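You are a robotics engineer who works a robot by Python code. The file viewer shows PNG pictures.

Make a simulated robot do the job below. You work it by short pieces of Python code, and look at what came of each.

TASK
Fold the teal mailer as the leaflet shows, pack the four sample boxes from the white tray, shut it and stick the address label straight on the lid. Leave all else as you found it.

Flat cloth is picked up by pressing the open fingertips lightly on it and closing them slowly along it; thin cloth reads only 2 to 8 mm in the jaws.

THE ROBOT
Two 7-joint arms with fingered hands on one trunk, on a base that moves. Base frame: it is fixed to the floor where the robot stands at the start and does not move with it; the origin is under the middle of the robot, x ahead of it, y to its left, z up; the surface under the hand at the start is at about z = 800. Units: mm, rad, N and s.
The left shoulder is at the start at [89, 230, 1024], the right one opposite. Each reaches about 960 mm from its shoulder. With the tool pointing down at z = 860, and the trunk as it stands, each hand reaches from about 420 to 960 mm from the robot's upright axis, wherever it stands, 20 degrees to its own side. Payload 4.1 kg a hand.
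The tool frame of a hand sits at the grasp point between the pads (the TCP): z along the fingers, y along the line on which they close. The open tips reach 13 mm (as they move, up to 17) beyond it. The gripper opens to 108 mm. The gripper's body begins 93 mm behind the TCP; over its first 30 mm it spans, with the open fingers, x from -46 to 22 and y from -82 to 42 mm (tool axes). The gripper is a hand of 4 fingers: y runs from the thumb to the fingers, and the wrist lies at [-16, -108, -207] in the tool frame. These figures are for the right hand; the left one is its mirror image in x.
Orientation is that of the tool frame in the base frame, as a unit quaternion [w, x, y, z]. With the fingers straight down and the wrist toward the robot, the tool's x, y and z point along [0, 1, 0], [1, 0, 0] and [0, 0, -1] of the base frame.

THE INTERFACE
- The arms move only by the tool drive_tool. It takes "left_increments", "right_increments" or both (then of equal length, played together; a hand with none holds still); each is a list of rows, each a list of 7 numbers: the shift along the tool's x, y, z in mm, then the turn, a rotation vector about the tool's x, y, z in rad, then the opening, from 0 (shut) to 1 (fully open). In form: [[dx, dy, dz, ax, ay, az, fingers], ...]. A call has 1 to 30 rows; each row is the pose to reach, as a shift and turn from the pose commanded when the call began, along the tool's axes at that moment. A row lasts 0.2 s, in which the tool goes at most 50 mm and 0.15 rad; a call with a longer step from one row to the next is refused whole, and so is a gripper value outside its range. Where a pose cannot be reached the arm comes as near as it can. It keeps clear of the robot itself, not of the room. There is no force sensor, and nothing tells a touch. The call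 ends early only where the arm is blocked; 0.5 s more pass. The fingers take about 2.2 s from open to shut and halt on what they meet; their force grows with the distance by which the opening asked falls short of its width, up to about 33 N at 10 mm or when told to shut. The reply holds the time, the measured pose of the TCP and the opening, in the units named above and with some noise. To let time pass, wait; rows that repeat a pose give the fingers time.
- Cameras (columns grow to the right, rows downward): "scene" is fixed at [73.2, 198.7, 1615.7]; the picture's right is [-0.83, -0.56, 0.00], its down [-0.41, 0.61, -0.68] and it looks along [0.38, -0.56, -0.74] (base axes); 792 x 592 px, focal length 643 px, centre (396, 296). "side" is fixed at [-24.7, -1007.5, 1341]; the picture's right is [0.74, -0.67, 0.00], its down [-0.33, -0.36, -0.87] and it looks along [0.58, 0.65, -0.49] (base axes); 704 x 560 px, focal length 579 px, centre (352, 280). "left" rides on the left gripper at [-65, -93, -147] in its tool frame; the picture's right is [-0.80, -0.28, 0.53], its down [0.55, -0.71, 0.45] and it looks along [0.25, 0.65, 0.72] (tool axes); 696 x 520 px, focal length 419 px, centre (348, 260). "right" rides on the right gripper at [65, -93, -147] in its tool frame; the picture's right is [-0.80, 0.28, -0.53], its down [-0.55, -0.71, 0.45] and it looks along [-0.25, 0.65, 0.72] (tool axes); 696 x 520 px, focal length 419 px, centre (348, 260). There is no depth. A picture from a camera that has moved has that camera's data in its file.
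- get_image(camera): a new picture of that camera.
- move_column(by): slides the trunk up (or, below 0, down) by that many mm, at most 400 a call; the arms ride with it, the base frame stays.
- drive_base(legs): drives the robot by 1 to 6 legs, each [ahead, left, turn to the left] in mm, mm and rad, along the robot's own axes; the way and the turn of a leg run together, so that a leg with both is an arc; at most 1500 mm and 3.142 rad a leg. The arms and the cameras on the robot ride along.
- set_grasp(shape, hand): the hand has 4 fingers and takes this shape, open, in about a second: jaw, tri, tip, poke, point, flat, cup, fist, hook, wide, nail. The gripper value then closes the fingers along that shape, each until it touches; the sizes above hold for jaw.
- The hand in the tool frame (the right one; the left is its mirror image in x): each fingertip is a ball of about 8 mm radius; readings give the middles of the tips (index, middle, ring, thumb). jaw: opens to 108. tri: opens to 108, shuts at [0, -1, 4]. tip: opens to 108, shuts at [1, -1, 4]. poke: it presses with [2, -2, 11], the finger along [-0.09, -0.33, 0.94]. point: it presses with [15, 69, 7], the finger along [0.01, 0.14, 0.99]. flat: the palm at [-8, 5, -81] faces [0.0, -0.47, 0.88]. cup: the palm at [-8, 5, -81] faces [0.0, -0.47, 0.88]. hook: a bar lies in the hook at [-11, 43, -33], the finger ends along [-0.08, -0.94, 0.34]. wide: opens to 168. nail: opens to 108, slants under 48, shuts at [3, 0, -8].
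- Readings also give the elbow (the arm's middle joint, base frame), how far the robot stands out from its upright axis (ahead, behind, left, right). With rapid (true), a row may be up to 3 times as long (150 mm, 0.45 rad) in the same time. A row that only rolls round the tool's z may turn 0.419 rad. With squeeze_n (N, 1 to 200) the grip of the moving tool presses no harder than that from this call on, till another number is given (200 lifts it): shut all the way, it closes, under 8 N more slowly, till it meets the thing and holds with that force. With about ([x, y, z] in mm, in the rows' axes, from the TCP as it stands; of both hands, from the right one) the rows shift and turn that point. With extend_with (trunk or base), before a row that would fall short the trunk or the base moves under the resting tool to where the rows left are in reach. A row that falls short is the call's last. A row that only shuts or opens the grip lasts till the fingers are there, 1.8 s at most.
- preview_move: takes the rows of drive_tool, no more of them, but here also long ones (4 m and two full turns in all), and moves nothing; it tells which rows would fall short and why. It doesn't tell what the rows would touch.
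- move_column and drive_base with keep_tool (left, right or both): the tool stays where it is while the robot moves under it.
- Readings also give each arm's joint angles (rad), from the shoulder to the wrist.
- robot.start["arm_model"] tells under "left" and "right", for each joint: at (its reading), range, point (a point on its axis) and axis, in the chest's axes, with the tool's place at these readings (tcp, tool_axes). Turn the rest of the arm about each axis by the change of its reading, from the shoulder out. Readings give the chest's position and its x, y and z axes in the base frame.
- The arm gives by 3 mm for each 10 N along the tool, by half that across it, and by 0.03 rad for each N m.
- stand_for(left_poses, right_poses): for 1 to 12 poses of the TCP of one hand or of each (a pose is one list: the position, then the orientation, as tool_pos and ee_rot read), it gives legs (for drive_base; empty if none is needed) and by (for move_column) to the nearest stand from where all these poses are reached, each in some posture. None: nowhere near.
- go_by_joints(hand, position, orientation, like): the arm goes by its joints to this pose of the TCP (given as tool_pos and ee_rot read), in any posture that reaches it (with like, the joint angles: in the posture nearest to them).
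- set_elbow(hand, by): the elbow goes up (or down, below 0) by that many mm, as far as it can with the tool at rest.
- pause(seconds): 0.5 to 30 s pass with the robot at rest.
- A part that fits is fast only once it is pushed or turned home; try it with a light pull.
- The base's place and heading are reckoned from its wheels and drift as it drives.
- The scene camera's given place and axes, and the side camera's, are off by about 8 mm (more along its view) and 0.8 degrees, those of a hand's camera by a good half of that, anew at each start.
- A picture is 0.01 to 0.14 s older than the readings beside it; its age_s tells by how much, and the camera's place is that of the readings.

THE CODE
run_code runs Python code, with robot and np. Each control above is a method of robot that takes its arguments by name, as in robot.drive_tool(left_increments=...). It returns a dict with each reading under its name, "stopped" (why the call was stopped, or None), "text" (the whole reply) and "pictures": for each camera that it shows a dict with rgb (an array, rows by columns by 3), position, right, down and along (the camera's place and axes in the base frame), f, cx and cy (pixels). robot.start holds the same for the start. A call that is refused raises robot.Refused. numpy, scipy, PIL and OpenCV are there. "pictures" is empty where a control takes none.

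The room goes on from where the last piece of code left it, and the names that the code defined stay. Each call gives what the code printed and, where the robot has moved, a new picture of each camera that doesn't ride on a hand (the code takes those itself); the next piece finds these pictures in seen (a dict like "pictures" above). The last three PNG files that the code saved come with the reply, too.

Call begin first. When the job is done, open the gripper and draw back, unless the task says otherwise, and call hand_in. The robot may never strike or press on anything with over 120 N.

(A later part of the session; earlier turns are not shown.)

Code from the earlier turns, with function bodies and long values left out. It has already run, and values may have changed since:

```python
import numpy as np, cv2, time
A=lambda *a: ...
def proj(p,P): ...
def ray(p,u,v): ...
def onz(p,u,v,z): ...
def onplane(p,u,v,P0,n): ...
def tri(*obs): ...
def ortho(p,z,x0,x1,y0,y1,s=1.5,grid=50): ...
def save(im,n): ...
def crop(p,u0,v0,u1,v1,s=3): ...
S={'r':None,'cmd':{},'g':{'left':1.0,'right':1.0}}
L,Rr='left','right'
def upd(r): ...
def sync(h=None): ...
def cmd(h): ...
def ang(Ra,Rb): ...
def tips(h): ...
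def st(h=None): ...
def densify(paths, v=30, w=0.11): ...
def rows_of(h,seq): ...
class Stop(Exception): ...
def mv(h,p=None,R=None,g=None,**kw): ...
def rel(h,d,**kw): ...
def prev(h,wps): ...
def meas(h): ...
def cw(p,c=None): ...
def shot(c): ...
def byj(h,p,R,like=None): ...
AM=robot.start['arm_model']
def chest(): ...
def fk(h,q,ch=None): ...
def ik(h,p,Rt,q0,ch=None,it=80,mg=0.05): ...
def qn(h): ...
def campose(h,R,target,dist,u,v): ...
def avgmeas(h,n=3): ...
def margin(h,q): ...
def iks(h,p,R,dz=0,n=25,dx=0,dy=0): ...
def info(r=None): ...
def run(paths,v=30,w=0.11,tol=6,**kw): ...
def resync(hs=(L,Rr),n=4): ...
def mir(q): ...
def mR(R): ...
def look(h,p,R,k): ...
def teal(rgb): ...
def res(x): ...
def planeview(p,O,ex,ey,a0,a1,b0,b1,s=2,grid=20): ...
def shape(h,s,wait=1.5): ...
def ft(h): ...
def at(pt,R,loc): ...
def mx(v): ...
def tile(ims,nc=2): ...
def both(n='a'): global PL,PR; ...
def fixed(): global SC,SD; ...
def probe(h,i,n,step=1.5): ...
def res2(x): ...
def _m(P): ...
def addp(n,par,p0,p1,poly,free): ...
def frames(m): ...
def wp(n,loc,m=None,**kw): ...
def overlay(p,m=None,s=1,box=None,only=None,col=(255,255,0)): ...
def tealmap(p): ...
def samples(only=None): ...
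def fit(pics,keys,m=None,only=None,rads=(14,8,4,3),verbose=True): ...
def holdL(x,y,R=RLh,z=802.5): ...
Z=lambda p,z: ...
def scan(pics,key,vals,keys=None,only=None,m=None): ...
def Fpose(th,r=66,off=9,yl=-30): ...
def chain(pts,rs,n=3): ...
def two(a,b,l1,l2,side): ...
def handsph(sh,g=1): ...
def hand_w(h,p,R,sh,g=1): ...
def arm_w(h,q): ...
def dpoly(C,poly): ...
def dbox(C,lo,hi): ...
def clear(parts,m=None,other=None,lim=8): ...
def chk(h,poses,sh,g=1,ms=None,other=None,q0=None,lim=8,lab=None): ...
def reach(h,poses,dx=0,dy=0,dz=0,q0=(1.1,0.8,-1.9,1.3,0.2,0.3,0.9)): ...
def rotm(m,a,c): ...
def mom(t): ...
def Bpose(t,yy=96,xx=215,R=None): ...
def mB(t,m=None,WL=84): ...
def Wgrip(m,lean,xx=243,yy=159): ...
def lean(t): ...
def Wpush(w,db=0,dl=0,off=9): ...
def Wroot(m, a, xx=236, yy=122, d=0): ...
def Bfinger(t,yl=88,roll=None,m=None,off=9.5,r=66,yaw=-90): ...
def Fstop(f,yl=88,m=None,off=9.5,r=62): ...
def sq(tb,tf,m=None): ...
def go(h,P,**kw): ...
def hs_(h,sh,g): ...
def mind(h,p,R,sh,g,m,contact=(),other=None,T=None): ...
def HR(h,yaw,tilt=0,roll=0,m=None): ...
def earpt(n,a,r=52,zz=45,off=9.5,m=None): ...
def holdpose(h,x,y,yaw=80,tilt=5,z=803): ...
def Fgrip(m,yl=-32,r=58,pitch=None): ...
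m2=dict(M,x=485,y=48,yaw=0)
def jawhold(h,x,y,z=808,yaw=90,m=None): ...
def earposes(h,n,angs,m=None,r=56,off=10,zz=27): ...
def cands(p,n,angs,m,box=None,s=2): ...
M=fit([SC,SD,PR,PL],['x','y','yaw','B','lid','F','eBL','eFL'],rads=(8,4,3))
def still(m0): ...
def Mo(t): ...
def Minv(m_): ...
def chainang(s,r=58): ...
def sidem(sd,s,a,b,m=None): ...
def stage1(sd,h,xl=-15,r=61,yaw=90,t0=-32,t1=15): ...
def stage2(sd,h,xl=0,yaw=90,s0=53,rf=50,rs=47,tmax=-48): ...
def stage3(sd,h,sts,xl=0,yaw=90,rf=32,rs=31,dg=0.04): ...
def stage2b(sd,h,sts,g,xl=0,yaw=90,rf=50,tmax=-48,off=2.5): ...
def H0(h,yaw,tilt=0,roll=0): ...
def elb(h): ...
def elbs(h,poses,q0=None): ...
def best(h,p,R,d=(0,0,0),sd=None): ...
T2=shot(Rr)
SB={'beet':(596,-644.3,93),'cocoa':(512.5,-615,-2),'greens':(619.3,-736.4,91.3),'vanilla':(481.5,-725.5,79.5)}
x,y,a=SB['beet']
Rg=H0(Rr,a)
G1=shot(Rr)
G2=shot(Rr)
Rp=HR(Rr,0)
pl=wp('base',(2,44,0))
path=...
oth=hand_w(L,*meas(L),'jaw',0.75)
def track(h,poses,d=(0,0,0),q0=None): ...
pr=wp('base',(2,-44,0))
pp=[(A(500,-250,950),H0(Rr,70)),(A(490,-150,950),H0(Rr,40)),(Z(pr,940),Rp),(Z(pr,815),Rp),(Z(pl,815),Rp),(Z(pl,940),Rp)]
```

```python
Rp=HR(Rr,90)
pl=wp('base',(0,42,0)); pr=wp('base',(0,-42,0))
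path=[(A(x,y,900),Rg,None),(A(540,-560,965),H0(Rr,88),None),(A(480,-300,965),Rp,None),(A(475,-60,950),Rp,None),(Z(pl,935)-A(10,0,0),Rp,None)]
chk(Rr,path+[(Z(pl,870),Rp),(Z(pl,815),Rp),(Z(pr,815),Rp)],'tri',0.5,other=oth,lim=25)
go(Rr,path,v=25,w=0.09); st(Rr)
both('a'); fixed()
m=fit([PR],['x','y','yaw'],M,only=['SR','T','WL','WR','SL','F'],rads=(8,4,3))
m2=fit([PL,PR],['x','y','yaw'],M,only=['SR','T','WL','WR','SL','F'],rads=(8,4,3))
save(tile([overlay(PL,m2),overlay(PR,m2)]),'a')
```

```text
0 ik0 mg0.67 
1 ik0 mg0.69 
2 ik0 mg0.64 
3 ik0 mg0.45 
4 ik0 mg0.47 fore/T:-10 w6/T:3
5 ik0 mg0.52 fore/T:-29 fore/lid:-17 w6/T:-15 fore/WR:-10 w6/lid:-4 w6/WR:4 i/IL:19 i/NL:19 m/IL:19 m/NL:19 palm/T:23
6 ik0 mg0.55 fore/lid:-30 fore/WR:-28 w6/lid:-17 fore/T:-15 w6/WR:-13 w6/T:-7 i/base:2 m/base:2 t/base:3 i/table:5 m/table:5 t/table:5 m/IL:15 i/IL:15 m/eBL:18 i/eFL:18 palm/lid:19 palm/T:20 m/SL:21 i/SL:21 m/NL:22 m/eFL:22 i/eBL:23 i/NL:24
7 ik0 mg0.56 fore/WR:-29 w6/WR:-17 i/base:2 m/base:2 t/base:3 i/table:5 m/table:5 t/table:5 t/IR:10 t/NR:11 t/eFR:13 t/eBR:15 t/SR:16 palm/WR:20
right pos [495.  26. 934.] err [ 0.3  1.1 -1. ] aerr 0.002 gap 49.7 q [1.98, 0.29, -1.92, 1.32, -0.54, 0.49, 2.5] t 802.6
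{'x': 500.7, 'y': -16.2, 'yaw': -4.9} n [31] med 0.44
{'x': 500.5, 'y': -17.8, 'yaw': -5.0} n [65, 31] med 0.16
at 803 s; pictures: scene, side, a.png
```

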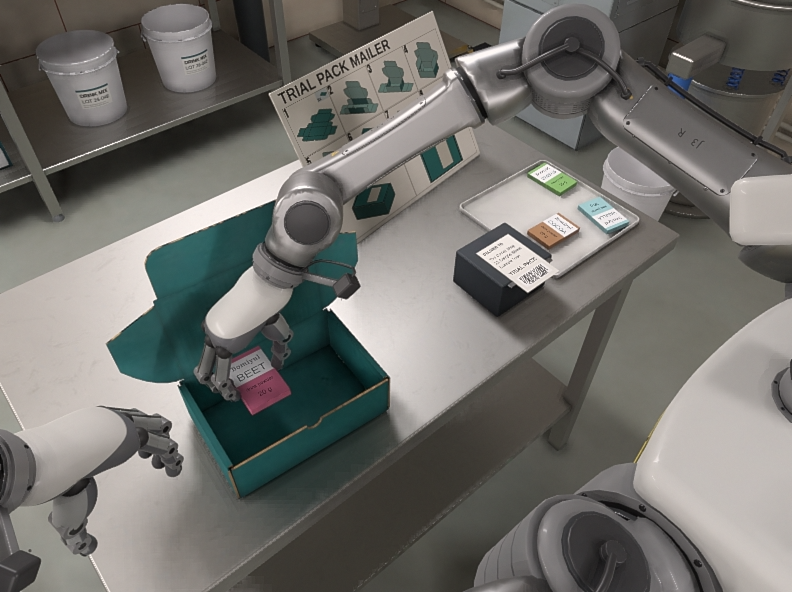

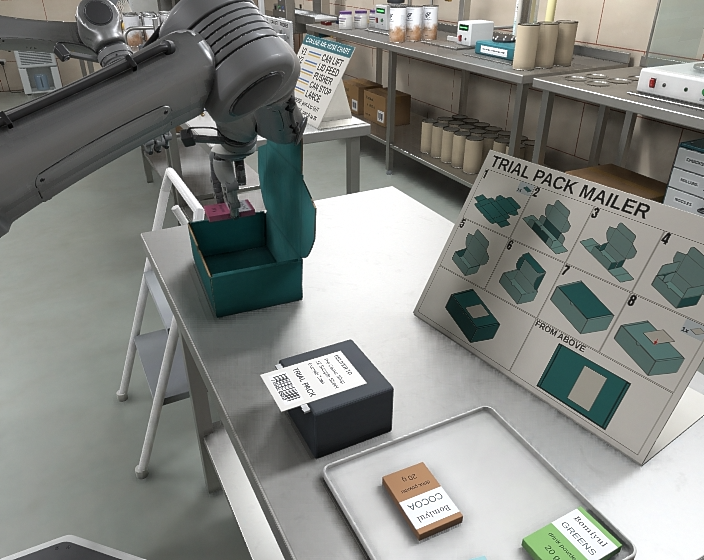

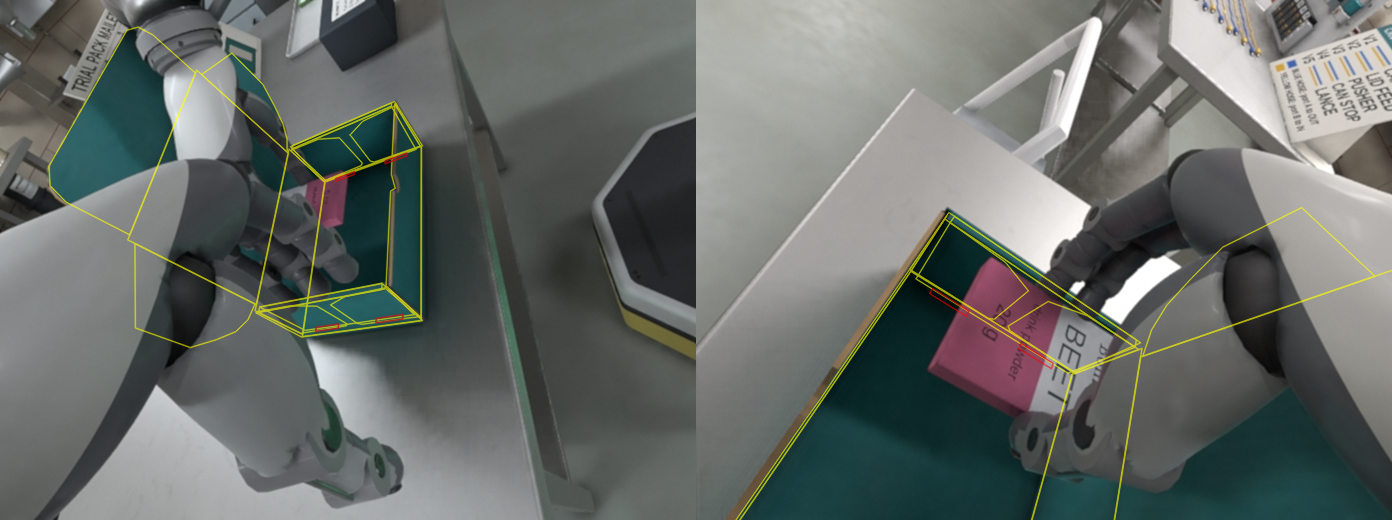

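```python
def arm_w2(h,q,ch):
    P,R,pts,axs=fk(h,q,ch);e=pts[3];w=pts[5];a5=axs[4];p5=pts[4]
    wf=p5+a5*((w-p5)@a5);a6=axs[5]
    c=[p5+(wf-p5)*t for t in np.linspace(0,1,6)]+[e]
    return {'fore':(A(c),A([50]*6+[75])),'w6':(A([w+a6*s*55 for s in(1,-1)]),A([45,45]))}
def armclr(h,poses,d,ms=None,q0=None,lim=20):
    cp,cR=chest();ch=(cp+A(d),cR);rg=A(AM[h]['range']);q=qn(h) if q0 is None else q0;o=[]
    for i,w in enumerate(poses):
        q,e=ik(h,w[0],w[1],q,ch);o.append(('X%.0f'%e if e>1 else '%.2f'%np.minimum(q-rg[:,0],rg[:,1]-q).min())+' '+clear(arm_w2(h,q,ch),ms[i] if isinstance(ms,list) else ms,lim=lim).split(' ')[0])
    return o,np.round(q,2)
pp=[(Z(pl,900),Rp),(Z(pl,815),Rp),(Z(pr,815),Rp)]
for d in [(0,0,0),(-60,100,0),(-60,200,0),(-60,280,0),(-100,200,0),(-60,200,100),(-100,280,0)]:
    print(d,*armclr(Rr,pp,d,q0=A(1.3,.8,-2,1.5,-.4,.4,1.6)))
print(elb(Rr))
```

```text
(0, 0, 0) ['0.47 fore/T:-13', '0.44 fore/WR:-16', '0.43 fore/WR:-9'] [ 1.8  0.4 -2.1  1.5 -0.3  0.2  2.1]
(-60, 100, 0) ['0.48 fore/T:-6', '0.47 fore/WR:-7', '0.47 fore/WR:1'] [ 1.7  0.6 -2.1  1.5 -0.3  0.4  1.9]
(-60, 200, 0) ['0.48 fore/T:-1', '0.48 fore/WR:-3', '0.48 fore/WR:7'] [ 1.7  0.8 -2.1  1.6 -0.4  0.4  1.8]
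(-60, 280, 0) ['0.48 fore/T:4', '0.48 fore/WR:3', '0.49 fore/WR:14'] [ 1.6  1.  -2.1  1.6 -0.4  0.5  1.7]
(-100, 200, 0) ['0.50 fore/T:2', '0.50 fore/WR:1', '0.50 fore/WR:11'] [ 1.6  0.7 -2.1  1.4 -0.3  0.5  1.8]
(-60, 200, 100) ['0.48 fore/T:4', '0.50 fore/WR:3', '0.51 fore/WR:13'] [ 1.5  0.7 -2.   1.4 -0.4  0.4  1.7]
(-100, 280, 0) ['0.50 fore/T:7', '0.51 fore/WR:6', '0.52 fore/WR:17'] [ 1.6  0.9 -2.   1.4 -0.4  0.6  1.7]
[ 402.8 -386.3 1258.2]
at 803 s; pictures: none, as the robot has not moved
```

```python
M.update(x=500.6,y=-17.,yaw=-5.)
def place(yl,z,xb=-4,xd=-20,ya=84,yb=87,gop=0.64):
    a=wp('base',(xd,yl,0)); b=wp('base',(xb,yl,0))
    Pd=[(Z(a,930),HR(Rr,ya),None),(Z(a,z+5),HR(Rr,ya),None),(Z(b,z+4),HR(Rr,yb),None)]
    chk(Rr,Pd,'tri',0.5,lim=12)
    go(Rr,Pd,v=15); go(Rr,[(Z(b,z),HR(Rr,yb),None)],v=3); st(Rr)
    mv(Rr,g=gop); upd(robot.pause(seconds=0.5)); print(ft(Rr)[[0,1,3]])
    go(Rr,[(Z(b,z+16),HR(Rr,yb),None),(Z(a,z+30),HR(Rr,ya),None),(Z(a,940),HR(Rr,ya),None)],v=15)
place(42,814.8)
both('a'); fixed()
```

```text
0 ik0 mg0.36 fore/T:8
1 ik0 mg0.39 fore/lid:-1 fore/WR:-0 fore/T:3 i/base:7 m/base:7 t/base:7 i/table:10 m/table:10 t/table:10
2 ik0 mg0.50 fore/lid:-21 fore/WR:-20 fore/T:-12 w6/lid:-8 w6/WR:-5 w6/T:-2 i/base:6 m/base:6 t/base:6 i/table:8 m/table:8 t/table:9
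right pos [500.4  24.1 817.1] err [ 0.1 -1.1  2.3] aerr 0.006 gap 49.6 q [1.82, 0.19, -2.01, 1.26, -0.6, 0.33, 2.52] t 805.9
[[  9.5  42.3   4.1]
 [-10.   41.    4.1]
 [ -5.5 -45.5   3.5]]
at 811 s; pictures: scene, side, a.png
```

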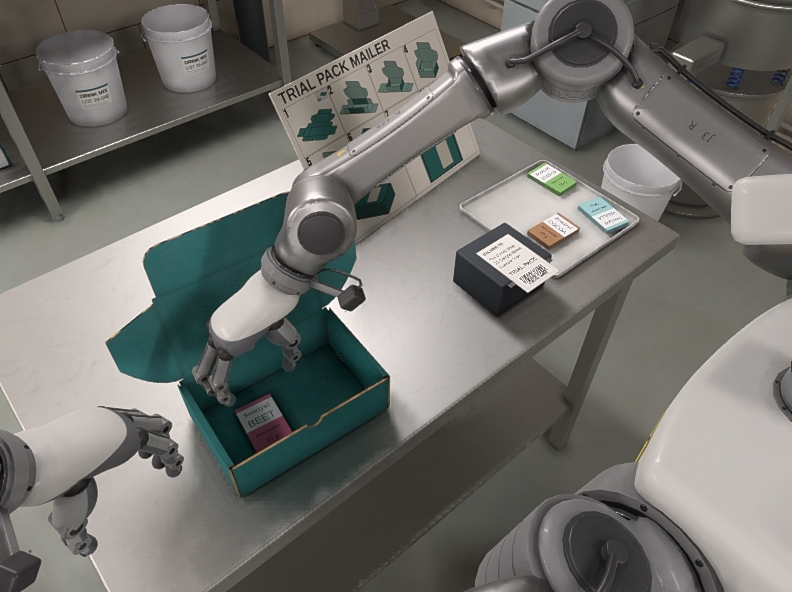

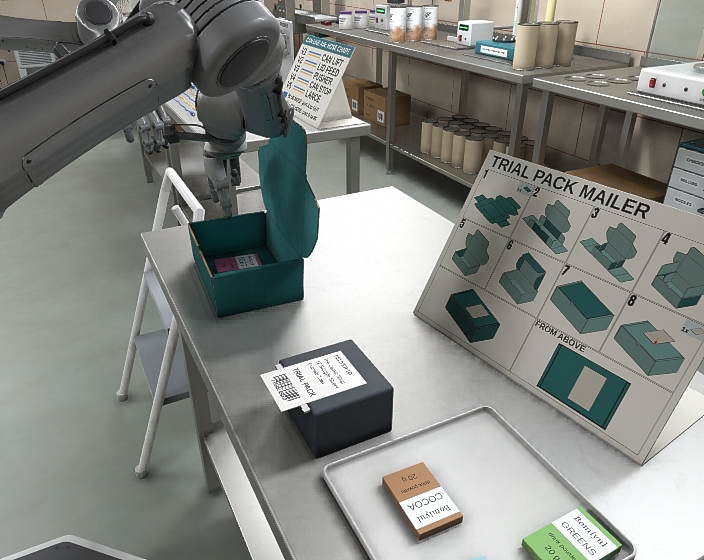

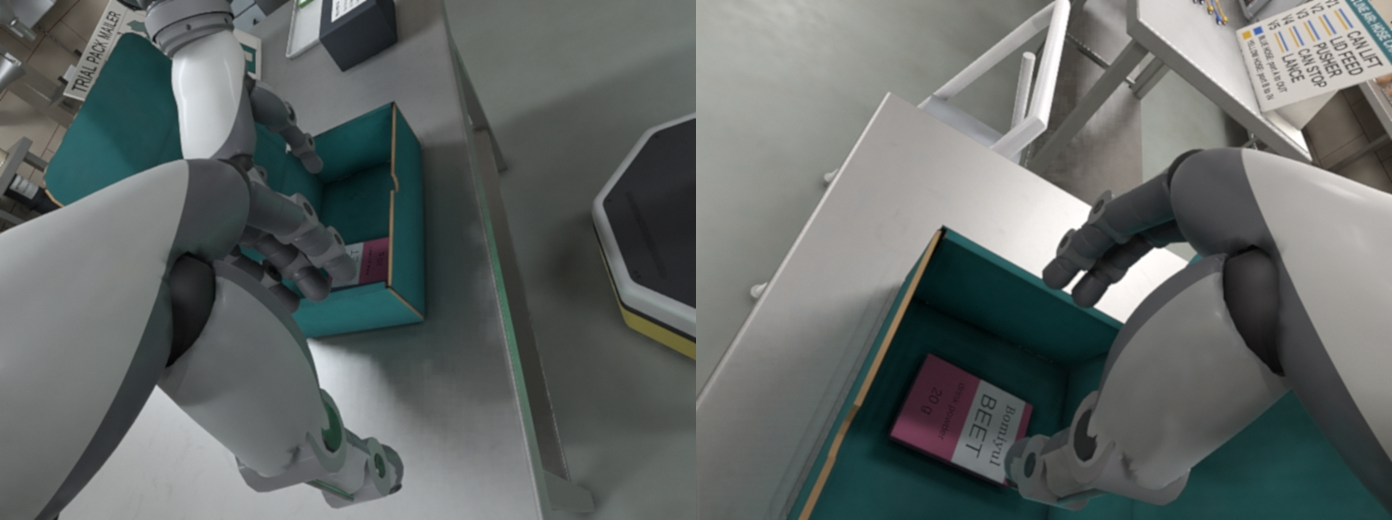

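```python
m2=fit([PL,PR,SC,SD],['x','y','yaw','lid','WR','T'],M,only=['SR','T','WL','WR','SL','F'],rads=(8,4,3))
M.update({k:m2[k] for k in ['x','y','yaw','lid','WR','T']})
back=[(A(460,-60,955),H0(Rr,80),None),(A(470,-300,965),H0(Rr,80),None),(A(520,-560,965),H0(Rr,70),None)]
go(Rr,back,v=30); st(Rr)
x,y,a=SB['cocoa']
pp=[(A(x,y-12,900),H0(Rr,40),None),(A(x,y-12,860),H0(Rr,15),None),(A(x,y-12,840),H0(Rr,a),None),(A(x,y-12,818),H0(Rr,a),None)]
print(track(Rr,pp)); print(prev(Rr,pp)[:400]); chk(Rr,pp,'tri',0.68,lim=30); print(elbs(Rr,pp))
```

```text
{'x': 498.2, 'y': -15.7, 'yaw': -4.7, 'lid': -3.7, 'WR': -2.7, 'T': 1.7} n [88, 22, 136, 124] med 0.56
right pos [ 518.8 -561.1  964.1] err [-1.2 -1.1 -0.9] aerr 0.006 gap 70.2 q [1.72, 1.55, -1.96, 1.69, -0.6, 0.88, 1.9] t 815.9
(['0.46', 'X18', 'X67', 'X63'], array([ 1.8,  1.5, -2.5,  1.8, -0.8,  0. ,  3. ]))
every row is in reach
right fingertips at the last pose, as now bent (base frame): [[371.0, -745.0, 813.0], [367.0, -762.0, 813.0], [313.0, -765.0, 877.0], [286.0, -733.0, 814.0]]
0 ik0 mg0.46 
1 ik18 mg0.05 
2 ik67 mg0.05 i/table:30 m/table:30
3 ik63 mg0.05 i/table:8 m/table:8 t/table:8
[([151.0, -813.0, 1237.0], 216, 0), ([176.0, -794.0, 1265.0], 210, 18), ([186.0, -797.0, 1248.0], 211, 67), ([198.0, -794.0, 1241.0], 214, 63)]
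at 816 s; pictures: scene, side
```

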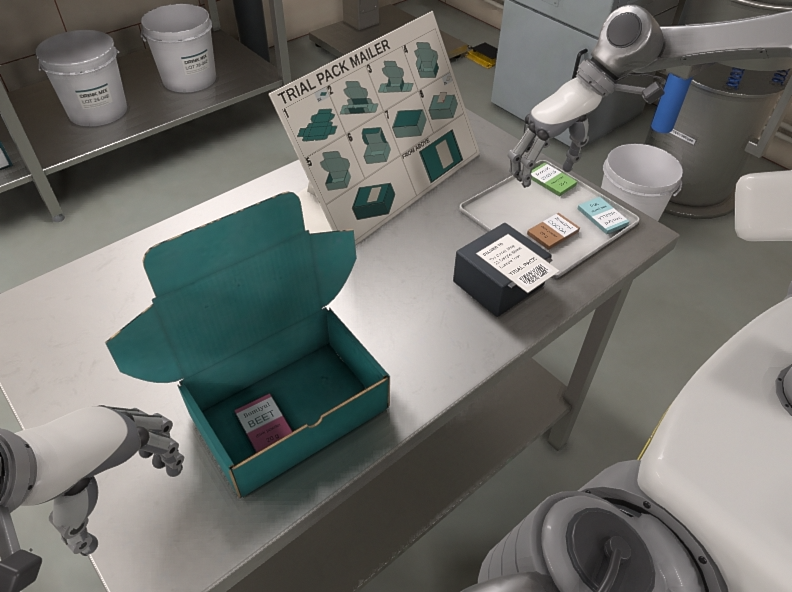

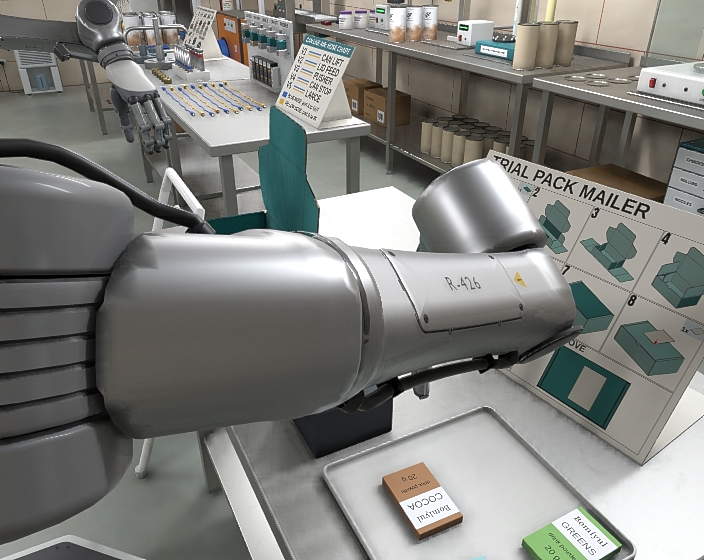

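```python
ZG=817.2
def pick(x,y,a,g=0.68,off=0,up=850,sq=10):
    R=H0(Rr,a); p=A(x,y,0)+R[:,0]*off
    Pp=[(Z(p,870),R,g),(Z(p,826),R,None)]
    chk(Rr,Pp[1:],'tri',g,lim=8)
    go(Rr,Pp,v=20); upd(robot.pause(seconds=0.5)); go(Rr,[(Z(p,ZG),R,None)],v=4); e=meas(Rr)[0]-cmd(Rr)[0]; print('down err',e)
    if e[2]>3: raise Stop()
    mv(Rr,g=0.0,squeeze_n=sq); upd(robot.pause(seconds=0.7))
    go(Rr,[(Z(p,up),R,None)],v=8); print('gap',S['r']['right_finger_gap'],ft(Rr)[[0,1,3]])
pick(x,y,88,g=1.0,up=840)
pp=[(A(565,-615,840),H0(Rr,138),None)]
print(track(Rr,pp)); chk(Rr,pp,'tri',0.8,lim=30)
go(Rr,pp,v=15,w=0.08); go(Rr,[(A(565,-615,817),H0(Rr,138),None)],v=5); st(Rr)
mv(Rr,g=1.0); upd(robot.pause(seconds=0.5)); rel(Rr,(0,0,50),v=12)
Rv=H0(Rr,70); pv=campose(Rr,Rv,(560,-670,815),280,170,300)
go(Rr,[(pv,Rv,0.68)]); upd(robot.pause(seconds=0.7)); T3=shot(Rr)
save(ortho(T3,814.5,400,720,-800,-480,2.5),'b')
```

```text
0 ik0 mg0.62 
down err [ 0.6 -1.9 -1.2]
gap 80.0 [[  9.6  49.8   4.5]
 [ -8.7  50.3   4.3]
 [ -5.  -46.    2.9]]
(['0.37'], array([ 1.4,  1.1, -1.9,  0.9, -0.6,  1.6,  0.7]))
0 ik0 mg0.37 i/table:30 m/table:30
right pos [ 565.5 -615.7  816.5] err [ 0.5 -0.7 -0.5] aerr 0.004 gap 81.9 q [1.42, 1.05, -1.95, 0.94, -0.61, 1.6, 0.63] t 827.6
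at 835 s; pictures: scene, side, b.png
```

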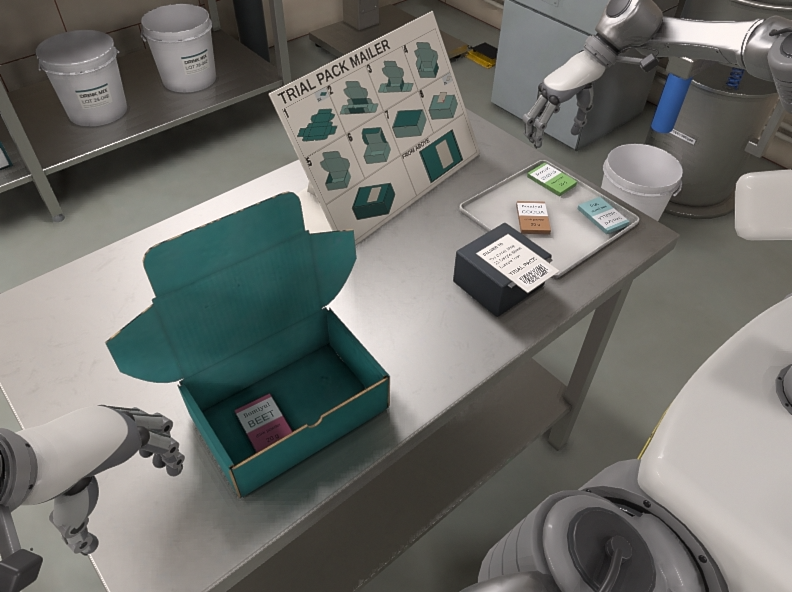

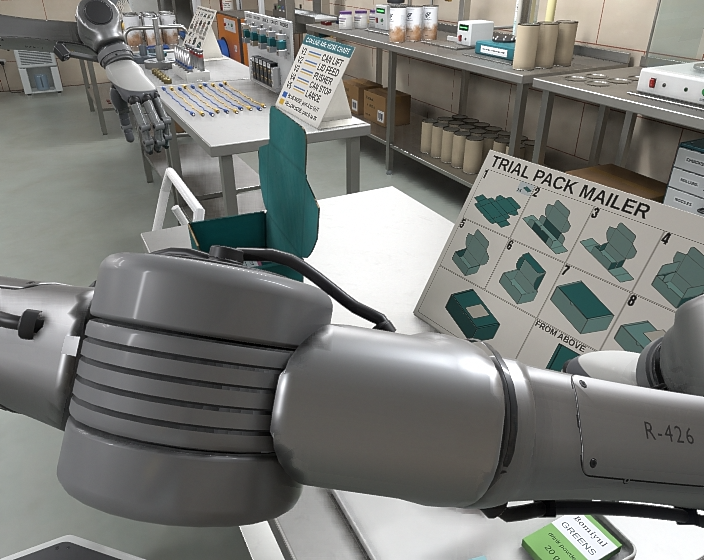

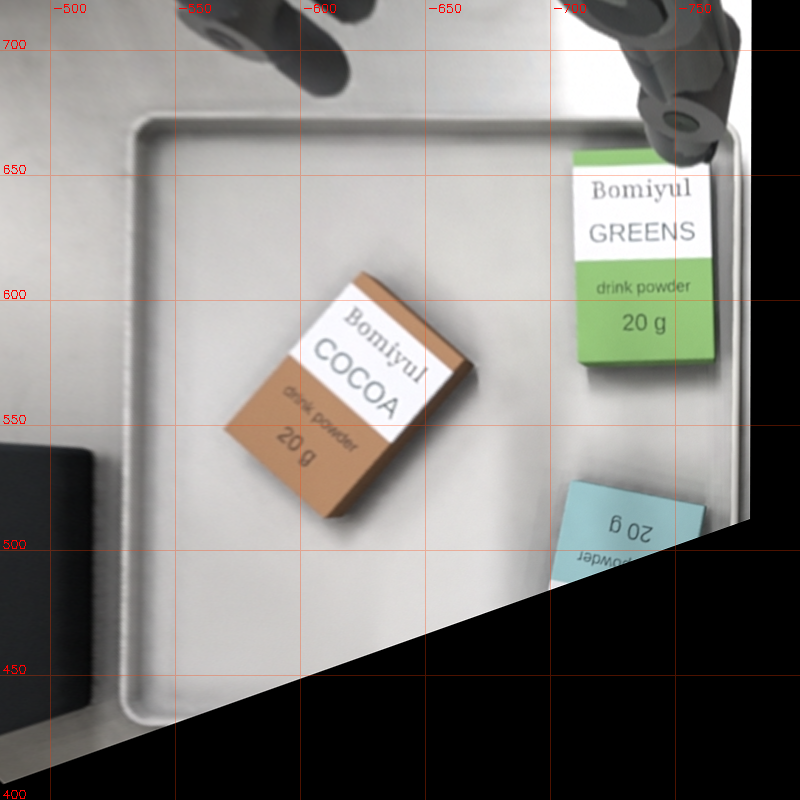

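```python
pick(562.2,-617.5,49.5,off=15,up=850)
def carry():
    go(Rr,[(Z(cmd(Rr)[0],900),cmd(Rr)[1],None),(A(520,-560,965),H0(Rr,80),None),(A(470,-300,965),H0(Rr,80),None),(A(465,-90,950),H0(Rr,80),None)],v=25,w=0.09)
    print('gap',S['r']['right_finger_gap'])
carry()
place(-42,816,xb=-17,xd=-20,ya=85,yb=86)
both('a'); fixed()
```

```text
0 ik0 mg0.55 
down err [ 0.6 -0.6 -1.3]
gap 48.4 [[  9.6  31.    4.7]
 [ -9.1  30.2   3.6]
 [ -3.5 -35.1   3.2]]
gap 48.1
0 ik0 mg0.40 
1 ik0 mg0.43 i/base:8 m/base:8 fore/WR:8 t/base:9 t/IR:10 i/table:11 m/table:11 t/NR:11 t/table:11
2 ik0 mg0.46 fore/WR:3 i/base:7 m/base:7 t/base:8 i/table:10 m/table:10 t/IR:10 t/table:10 t/NR:11
right pos [477.4 -55.6 815.8] err [-0.5  0.6 -0.2] aerr 0.006 gap 48.5 q [1.86, 0.36, -2.1, 1.56, -0.64, 0.18, 2.53] t 851.9
[[  9.9  42.4   4.2]
 [-10.4  41.9   5.2]
 [ -5.2 -43.1   3. ]]
at 857 s; pictures: scene, side, a.png
```

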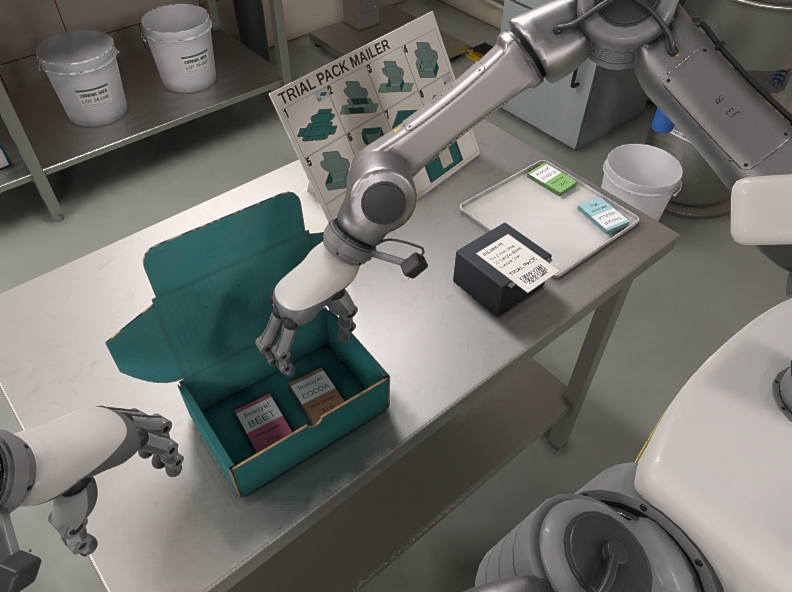

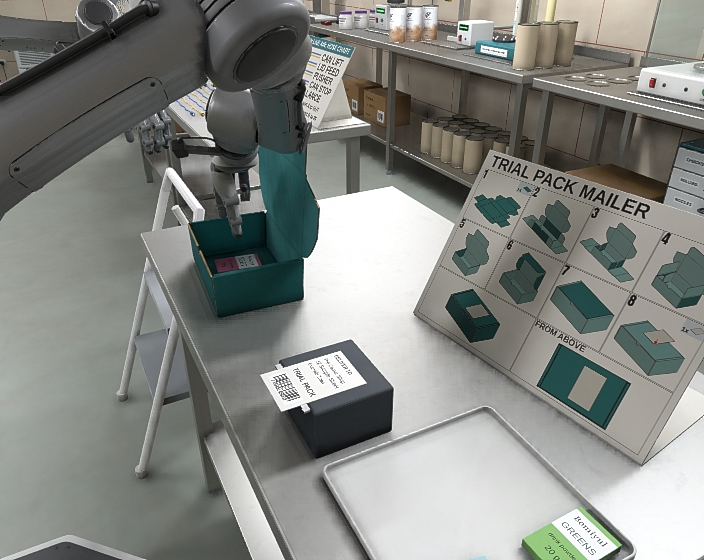

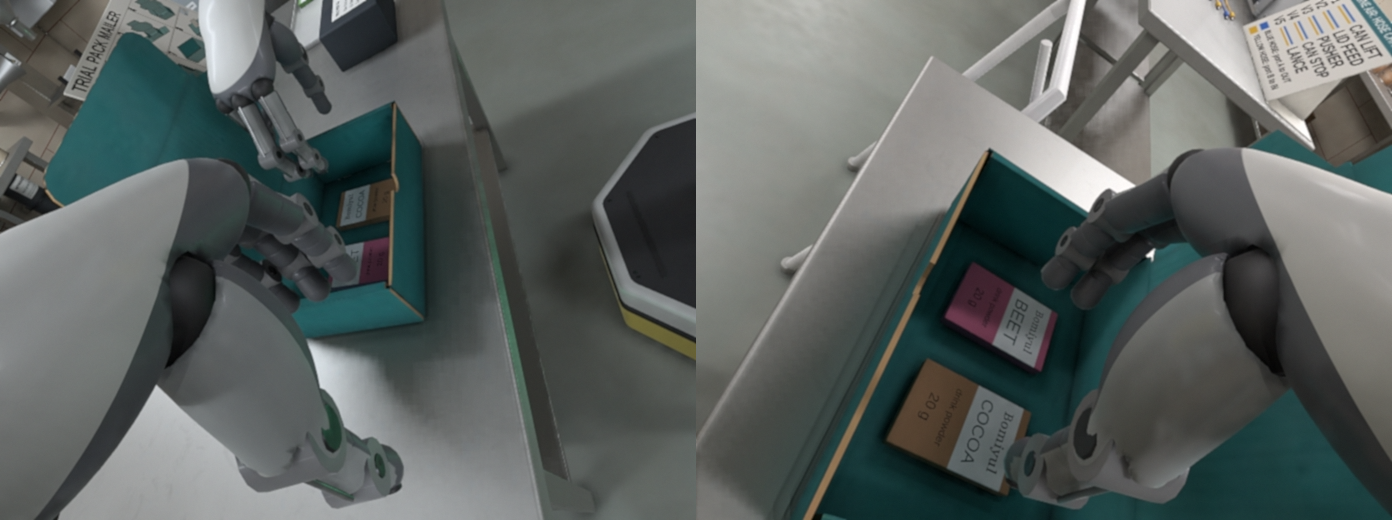

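```python
go(Rr,[(A(460,-90,955),H0(Rr,80),None),(A(470,-300,965),H0(Rr,80),None),(A(520,-560,965),H0(Rr,80),0.22)],v=30)
def drag(x,y,a,dx,dy,z=826.5):
    R=H0(Rr,a)
    go(Rr,[(A(x,y,880),R,None),(A(x,y,836),R,None)],v=25); go(Rr,[(A(x,y,z),R,None)],v=3); print('err',meas(Rr)[0]-cmd(Rr)[0],ft(Rr)[[0,1,3]])
    go(Rr,[(A(x+dx,y+dy,z),R,None)],v=5); print('err',meas(Rr)[0]-cmd(Rr)[0]); rel(Rr,(0,0,30),v=10)
drag(619,-736.5,91,-15,45)
drag(481.5,-726,80,12,45)
Rv=H0(Rr,65); pv=campose(Rr,Rv,(540,-690,815),300,170,300)
go(Rr,[(pv,Rv,0.68)]); upd(robot.pause(seconds=0.7)); T4=shot(Rr)
save(ortho(T4,814.5,400,720,-800,-480,2.5),'b')
```

```text
err [ 0.7 -2.5  1.2] [[  8.4  19.5   3.4]
 [ -9.3  19.2   4.6]
 [ -0.7 -19.8   3.2]]
err [ 0.6 -2.   1.9]
err [ 1.  -0.2  2.4] [[  8.4  19.5   3.4]
 [ -9.   20.9   3.5]
 [ -0.9 -20.4   3. ]]
err [1.4 0.8 1.4]
at 878 s; pictures: scene, side, b.png
```

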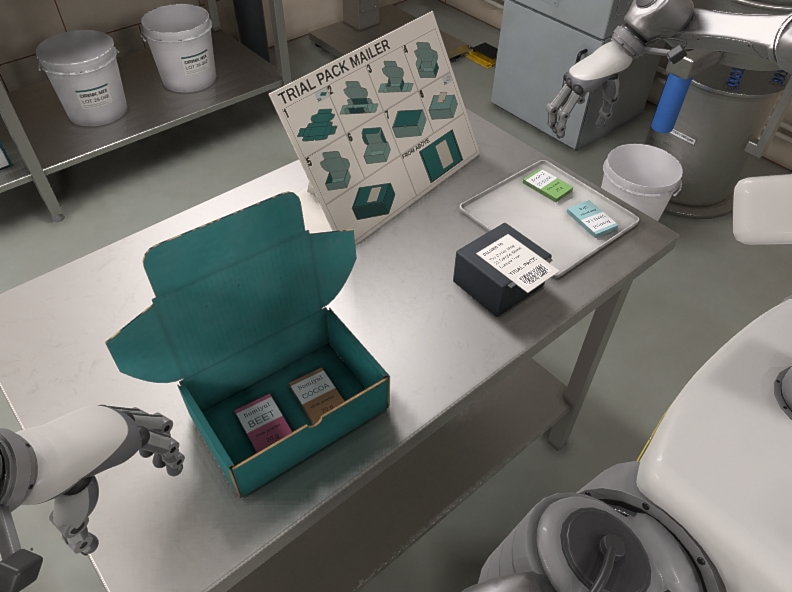

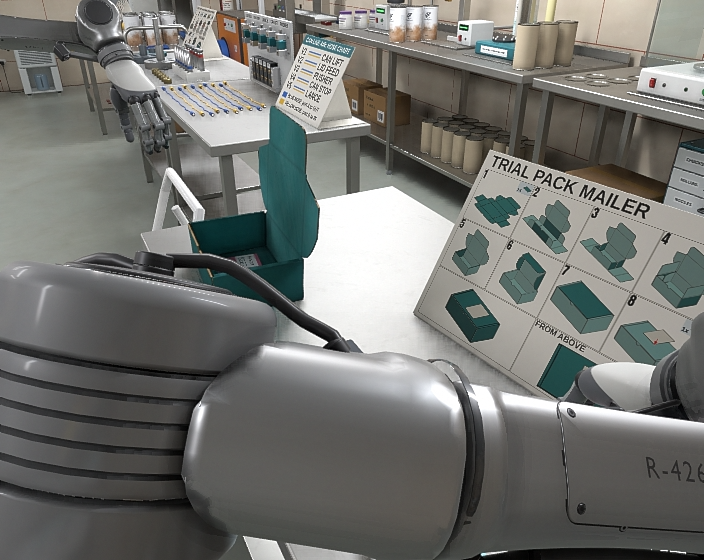

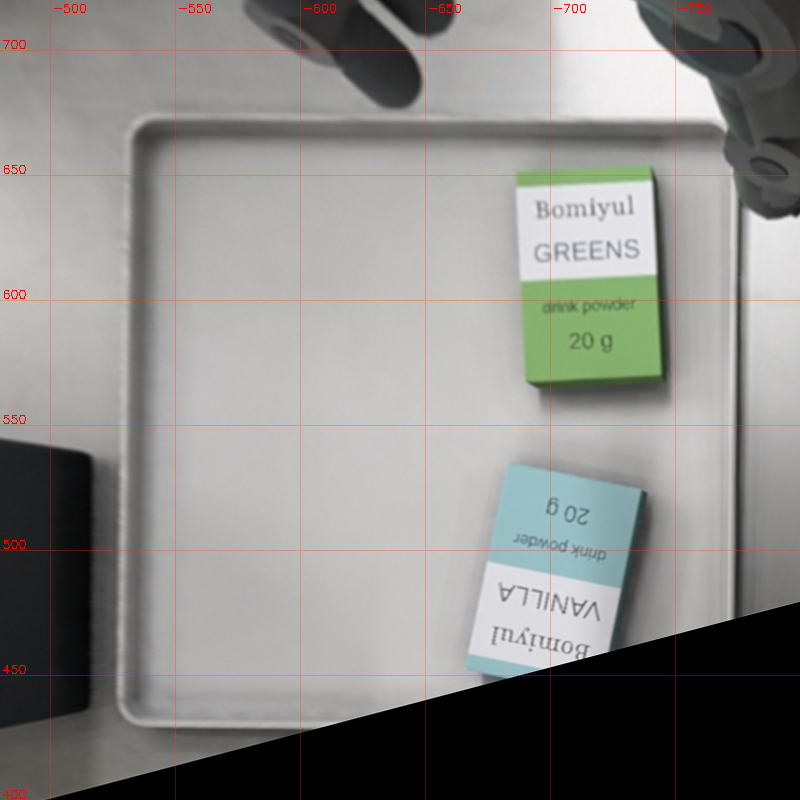

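```python
def loc(P): R,t=frames(M)['base']; return (A(P)-t)@R
cb=A([loc(onz(PR,u-696,v,814.5)) for u,v in [(972,263),(1058,314),(1037,372),(944,319)]]); cc=A([loc(onz(PR,u-696,v,814.5)) for u,v in [(926,359),(1030,412),(1000,492),(886,438)]])
print(cb,cb.mean(0),cc,cc.mean(0))
pick(610.4,-713.5,92.4,g=0.64,off=15,up=850)
carry()
place(cb.mean(0)[1]+0.5,828.3,xb=-18,xd=-20,ya=84,yb=85)
both('a'); fixed()
```

```text
[[-42.   67.4  14.5]
 [ 42.4  64.3  14.5]
 [ 36.4   8.2  14.5]
 [-44.6  13.2  14.5]] [-1.9 38.3 14.5] [[-44.9 -18.5  14.5]
 [ 38.6 -22.   14.5]
 [ 31.4 -76.2  14.5]
 [-47.8 -70.9  14.5]] [ -5.7 -46.9  14.5]
0 ik0 mg0.59 
down err [ 1.4  1.8 -1. ]
gap 50.7 [[  8.7  33.3   4.2]
 [ -8.7  33.3   3.2]
 [ -2.5 -32.7   3.8]]
gap 50.8
0 ik0 mg0.35 
1 ik0 mg0.37 fore/lid:6 fore/WR:7 fore/T:7
2 ik0 mg0.40 fore/lid:2 fore/WR:3 fore/T:4
right pos [484.2  23.4 826.9] err [ 0.7 -1.  -1.4] aerr 0.000 gap 49.7 q [1.89, 0.2, -2.06, 1.35, -0.57, 0.26, 2.57] t 896.9
[[ 10.   42.    3.4]
 [ -9.9  43.4   4.7]
 [ -5.4 -41.8   3.9]]
at 901 s; pictures: scene, side, a.png
```

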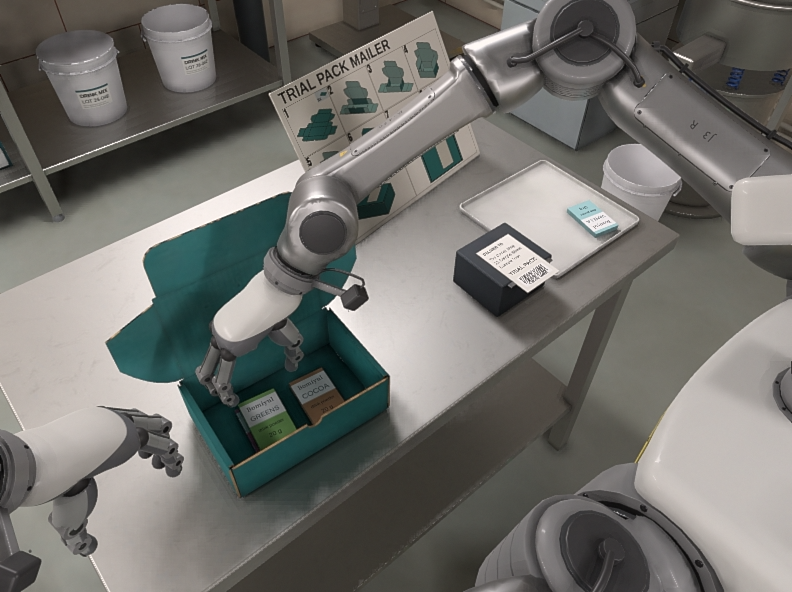

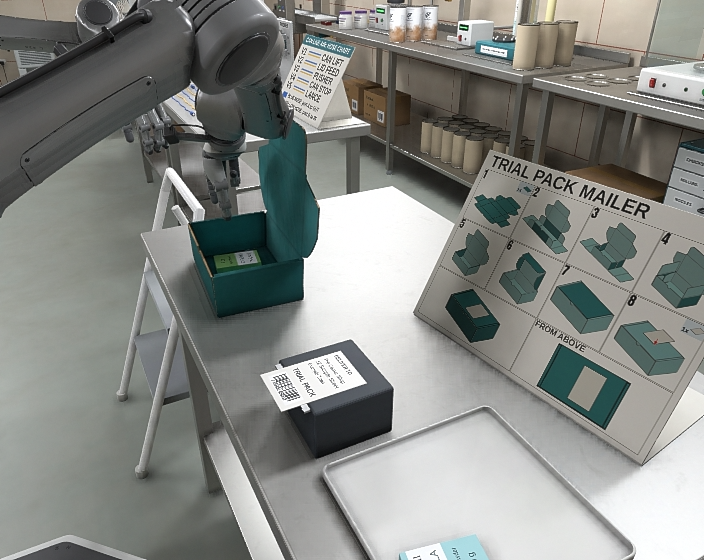

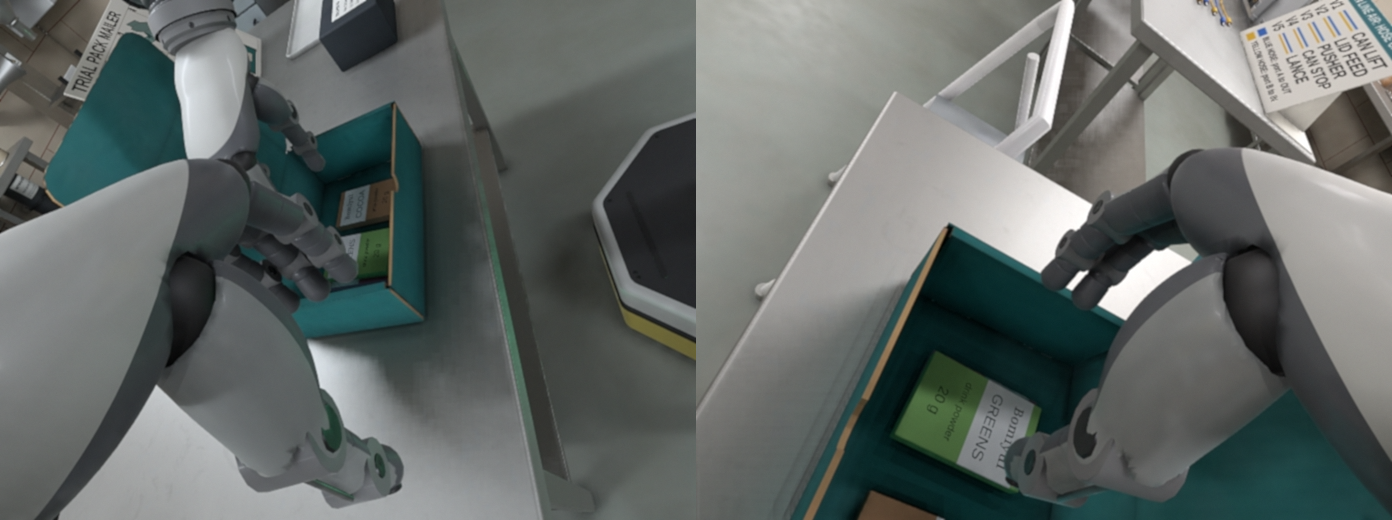

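```python
go(Rr,[(A(460,-60,955),H0(Rr,80),None),(A(470,-300,965),H0(Rr,80),None),(A(490,-600,965),H0(Rr,80),0.66)],v=30)
pick(488,-701,78.4,g=0.66,off=15,up=850)
carry()
place(-45,828,xb=-18,xd=-20,ya=84,yb=85,gop=0.62)
both('a'); fixed()
```

```text
0 ik0 mg0.54 
down err [ 1.2  1.4 -1.3]
gap 47.2 [[  8.8  28.1   5.3]
 [ -9.   29.3   4.1]
 [ -3.9 -37.8   3.7]]
gap 47.2
0 ik0 mg0.37 
1 ik0 mg0.39 t/NR:7 t/IR:7 t/eFR:12
2 ik0 mg0.42 t/NR:7 t/IR:7 fore/WR:9 t/eFR:12
right pos [477.1 -59.3 827. ] err [ 0.5 -0.2 -1. ] aerr 0.008 gap 47.2 q [1.88, 0.38, -2.1, 1.58, -0.65, 0.18, 2.57] t 924.7
[[ 10.4  40.4   5.2]
 [-10.   41.4   4. ]
 [ -3.9 -42.5   3.4]]
at 929 s; pictures: scene, side, a.png
```

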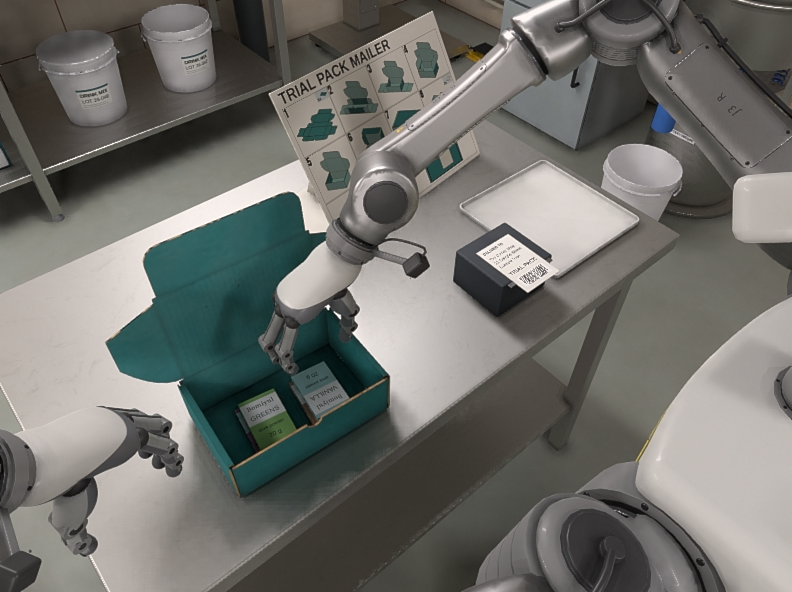

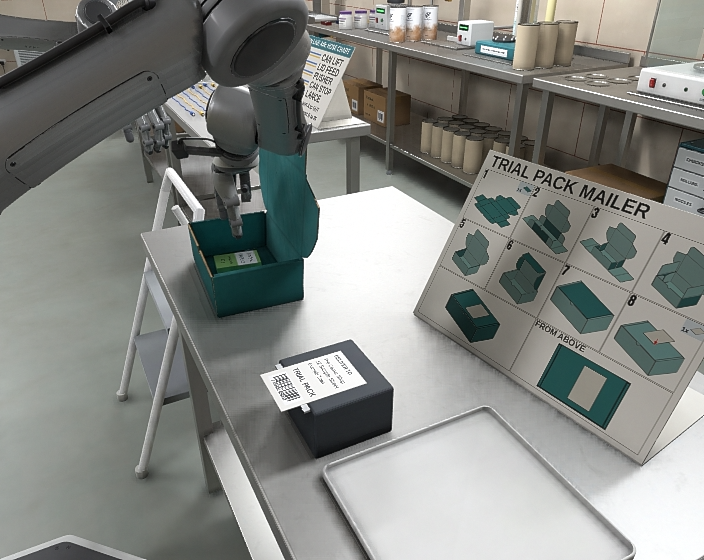

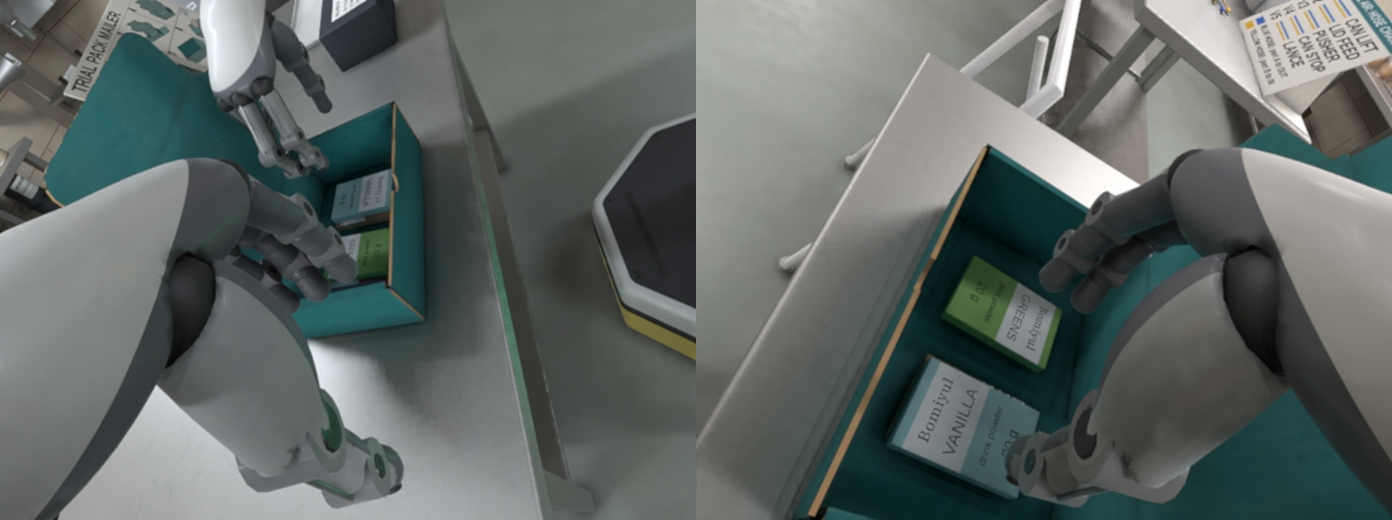

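```python
m2=fit([PL,PR,SC,SD],['x','y','yaw','lid','WR','WL','T'],M,only=['SR','T','WL','WR','SL','F'],rads=(6,4,3))
M.update({k:m2[k] for k in ['x','y','yaw','lid','WR','WL','T']})
def wingposes(sd,h,ws,g=0.40,phi=22,hx=238,m=None,psi0=35):
    m=m or M;sg=1 if sd=='L' else -1;mxs=-1 if h==L else 1;hw=7.5+54*g;P=[];ms=[]
    for w in ws:
        r=np.interp(w,[0,45,90,140],[50,48,42,45]);dl=np.interp(w,[0,25,60,70],[0,9,1,0])
        mm=dict(m,**{'W'+sd:w,'lid':m['lid']+dl});Rl,tl=frames(mm)['lid']
        u,o,n=Rl[:,0],Rl[:,1]*sg,Rl[:,2]
        pt=wp('W'+sd,(hx,sg*(110+r),-9.3),mm)
        for psi in np.arange(psi0 if w<60 else psi0+3,0,-0.5):
            c,s=np.cos(np.radians(psi)),np.sin(np.radians(psi))
            yt=-s*o-c*n; zt=np.cos(np.radians(phi))*(-c*o+s*n)-np.sin(np.radians(phi))*u
            R=np.stack([np.cross(yt,zt),yt,zt],1);p=at(pt,R,(-3*mxs,-hw,3))
            d=max(((p+R@A(x_*mxs,hw,z_))-tl)@n for x_,z_ in[(9,4),(-10,4),(-28,0)])
            if d<-9.3: break
        P.append((p,R,g));ms.append(mm)
    return P,ms
ws=[-12,0,12,25,40,55,70,80,90,100,110,120,130,138]
P,ms=wingposes('L',L,ws)
ph=wp('base',(-18,-3,0));Rh=HR(Rr,78)
qh=chk(Rr,[(Z(ph,839),Rh)],'tri',0.6,lim=25)
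oth=hand_w(Rr,Z(ph,839),Rh,'tri',0.6);oth.update(arm_w(Rr,qh))
q=chk(L,P,'jaw',0.4,ms=ms,other=oth,lab=ws,lim=10); print(np.round(q,2))
print([(np.round(p[0]),np.round(p[1][:,2],2)) for p in P]); print(clear(oth,ms[-1],lim=20))
```

```text
{'x': 498.8, 'y': -15.8, 'yaw': -4.4, 'lid': -3.4, 'WR': -1.4, 'WL': 0.3, 'T': 1.3} n [91, 47, 138, 106] med 0.94
0 ik0 mg0.28 fore/WR:18 fore/lid:24
-12 ik1 mg0.05 t/WL:-5
0 ik0 mg0.05 t/WL:-1
12 ik0 mg0.23 t/WL:-0
25 ik0 mg0.33 t/WL:-0
40 ik0 mg0.27 t/WL:-0
55 ik0 mg0.21 t/WL:-0 i/lid:3 i/WL:3 m/WL:7 m/lid:7
70 ik0 mg0.11 t/WL:-0 i/lid:1 m/lid:4 i/WL:4 m/WL:4
80 ik0 mg0.06 t/WL:-0 i/lid:0 m/lid:4 m/WL:5 i/WL:7 r/lid:8 r/WL:8
90 ik0 mg0.05 t/WL:-0 i/lid:1 m/lid:3 r/lid:7 r/WL:8 m/WL:8
100 ik0 mg0.05 t/WL:-0 i/lid:1 m/lid:3 r/lid:6 r/WL:8
110 ik0 mg0.05 t/WL:-0 i/lid:1 m/lid:3 r/lid:6
120 ik0 mg0.06 t/WL:-0 i/lid:0 m/lid:3 r/lid:7
130 ik0 mg0.09 t/WL:-0 i/lid:1 m/lid:4 r/lid:8
138 ik0 mg0.12 t/WL:-0 i/lid:1 m/lid:4 r/lid:10
[ 0.9  1.1 -1.   1.1 -0.4  1.4  2.9]
[(array([643., 115., 960.]), array([-0.6, -0.7, -0.3])), (array([633., 119., 961.]), array([-0.6, -0.7, -0.3])), (array([616., 121., 965.]), array([-0.6, -0.7, -0.4])), (array([598., 120., 966.]), array([-0.6, -0.7, -0.4])), (array([591., 115., 965.]), array([-0.6, -0.7, -0.4])), (array([587., 107., 966.]), array([-0.6, -0.7, -0.3])), (array([585.,  99., 966.]), array([-0.6, -0.8, -0.3])), (array([583.,  94., 966.]), array([-0.5, -0.8, -0.3])), (array([582.,  88., 966.]), array([-0.5, -0.8, -0.3])), (array([581.,  82., 967.]), array([-0.4, -0.8, -0.3])), (array([580.,  74., 967.]), array([-0.4, -0.8, -0.3])), (array([580.,  65., 966.]), array([-0.5, -0.8, -0.3])), (array([581.,  55., 966.]), array([-0.5, -0.8, -0.3])), (array([582.,  47., 966.]), array([-0.6, -0.7, -0.3]))]
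fore/WR:18
at 929 s; pictures: none, as the robot has not moved
```

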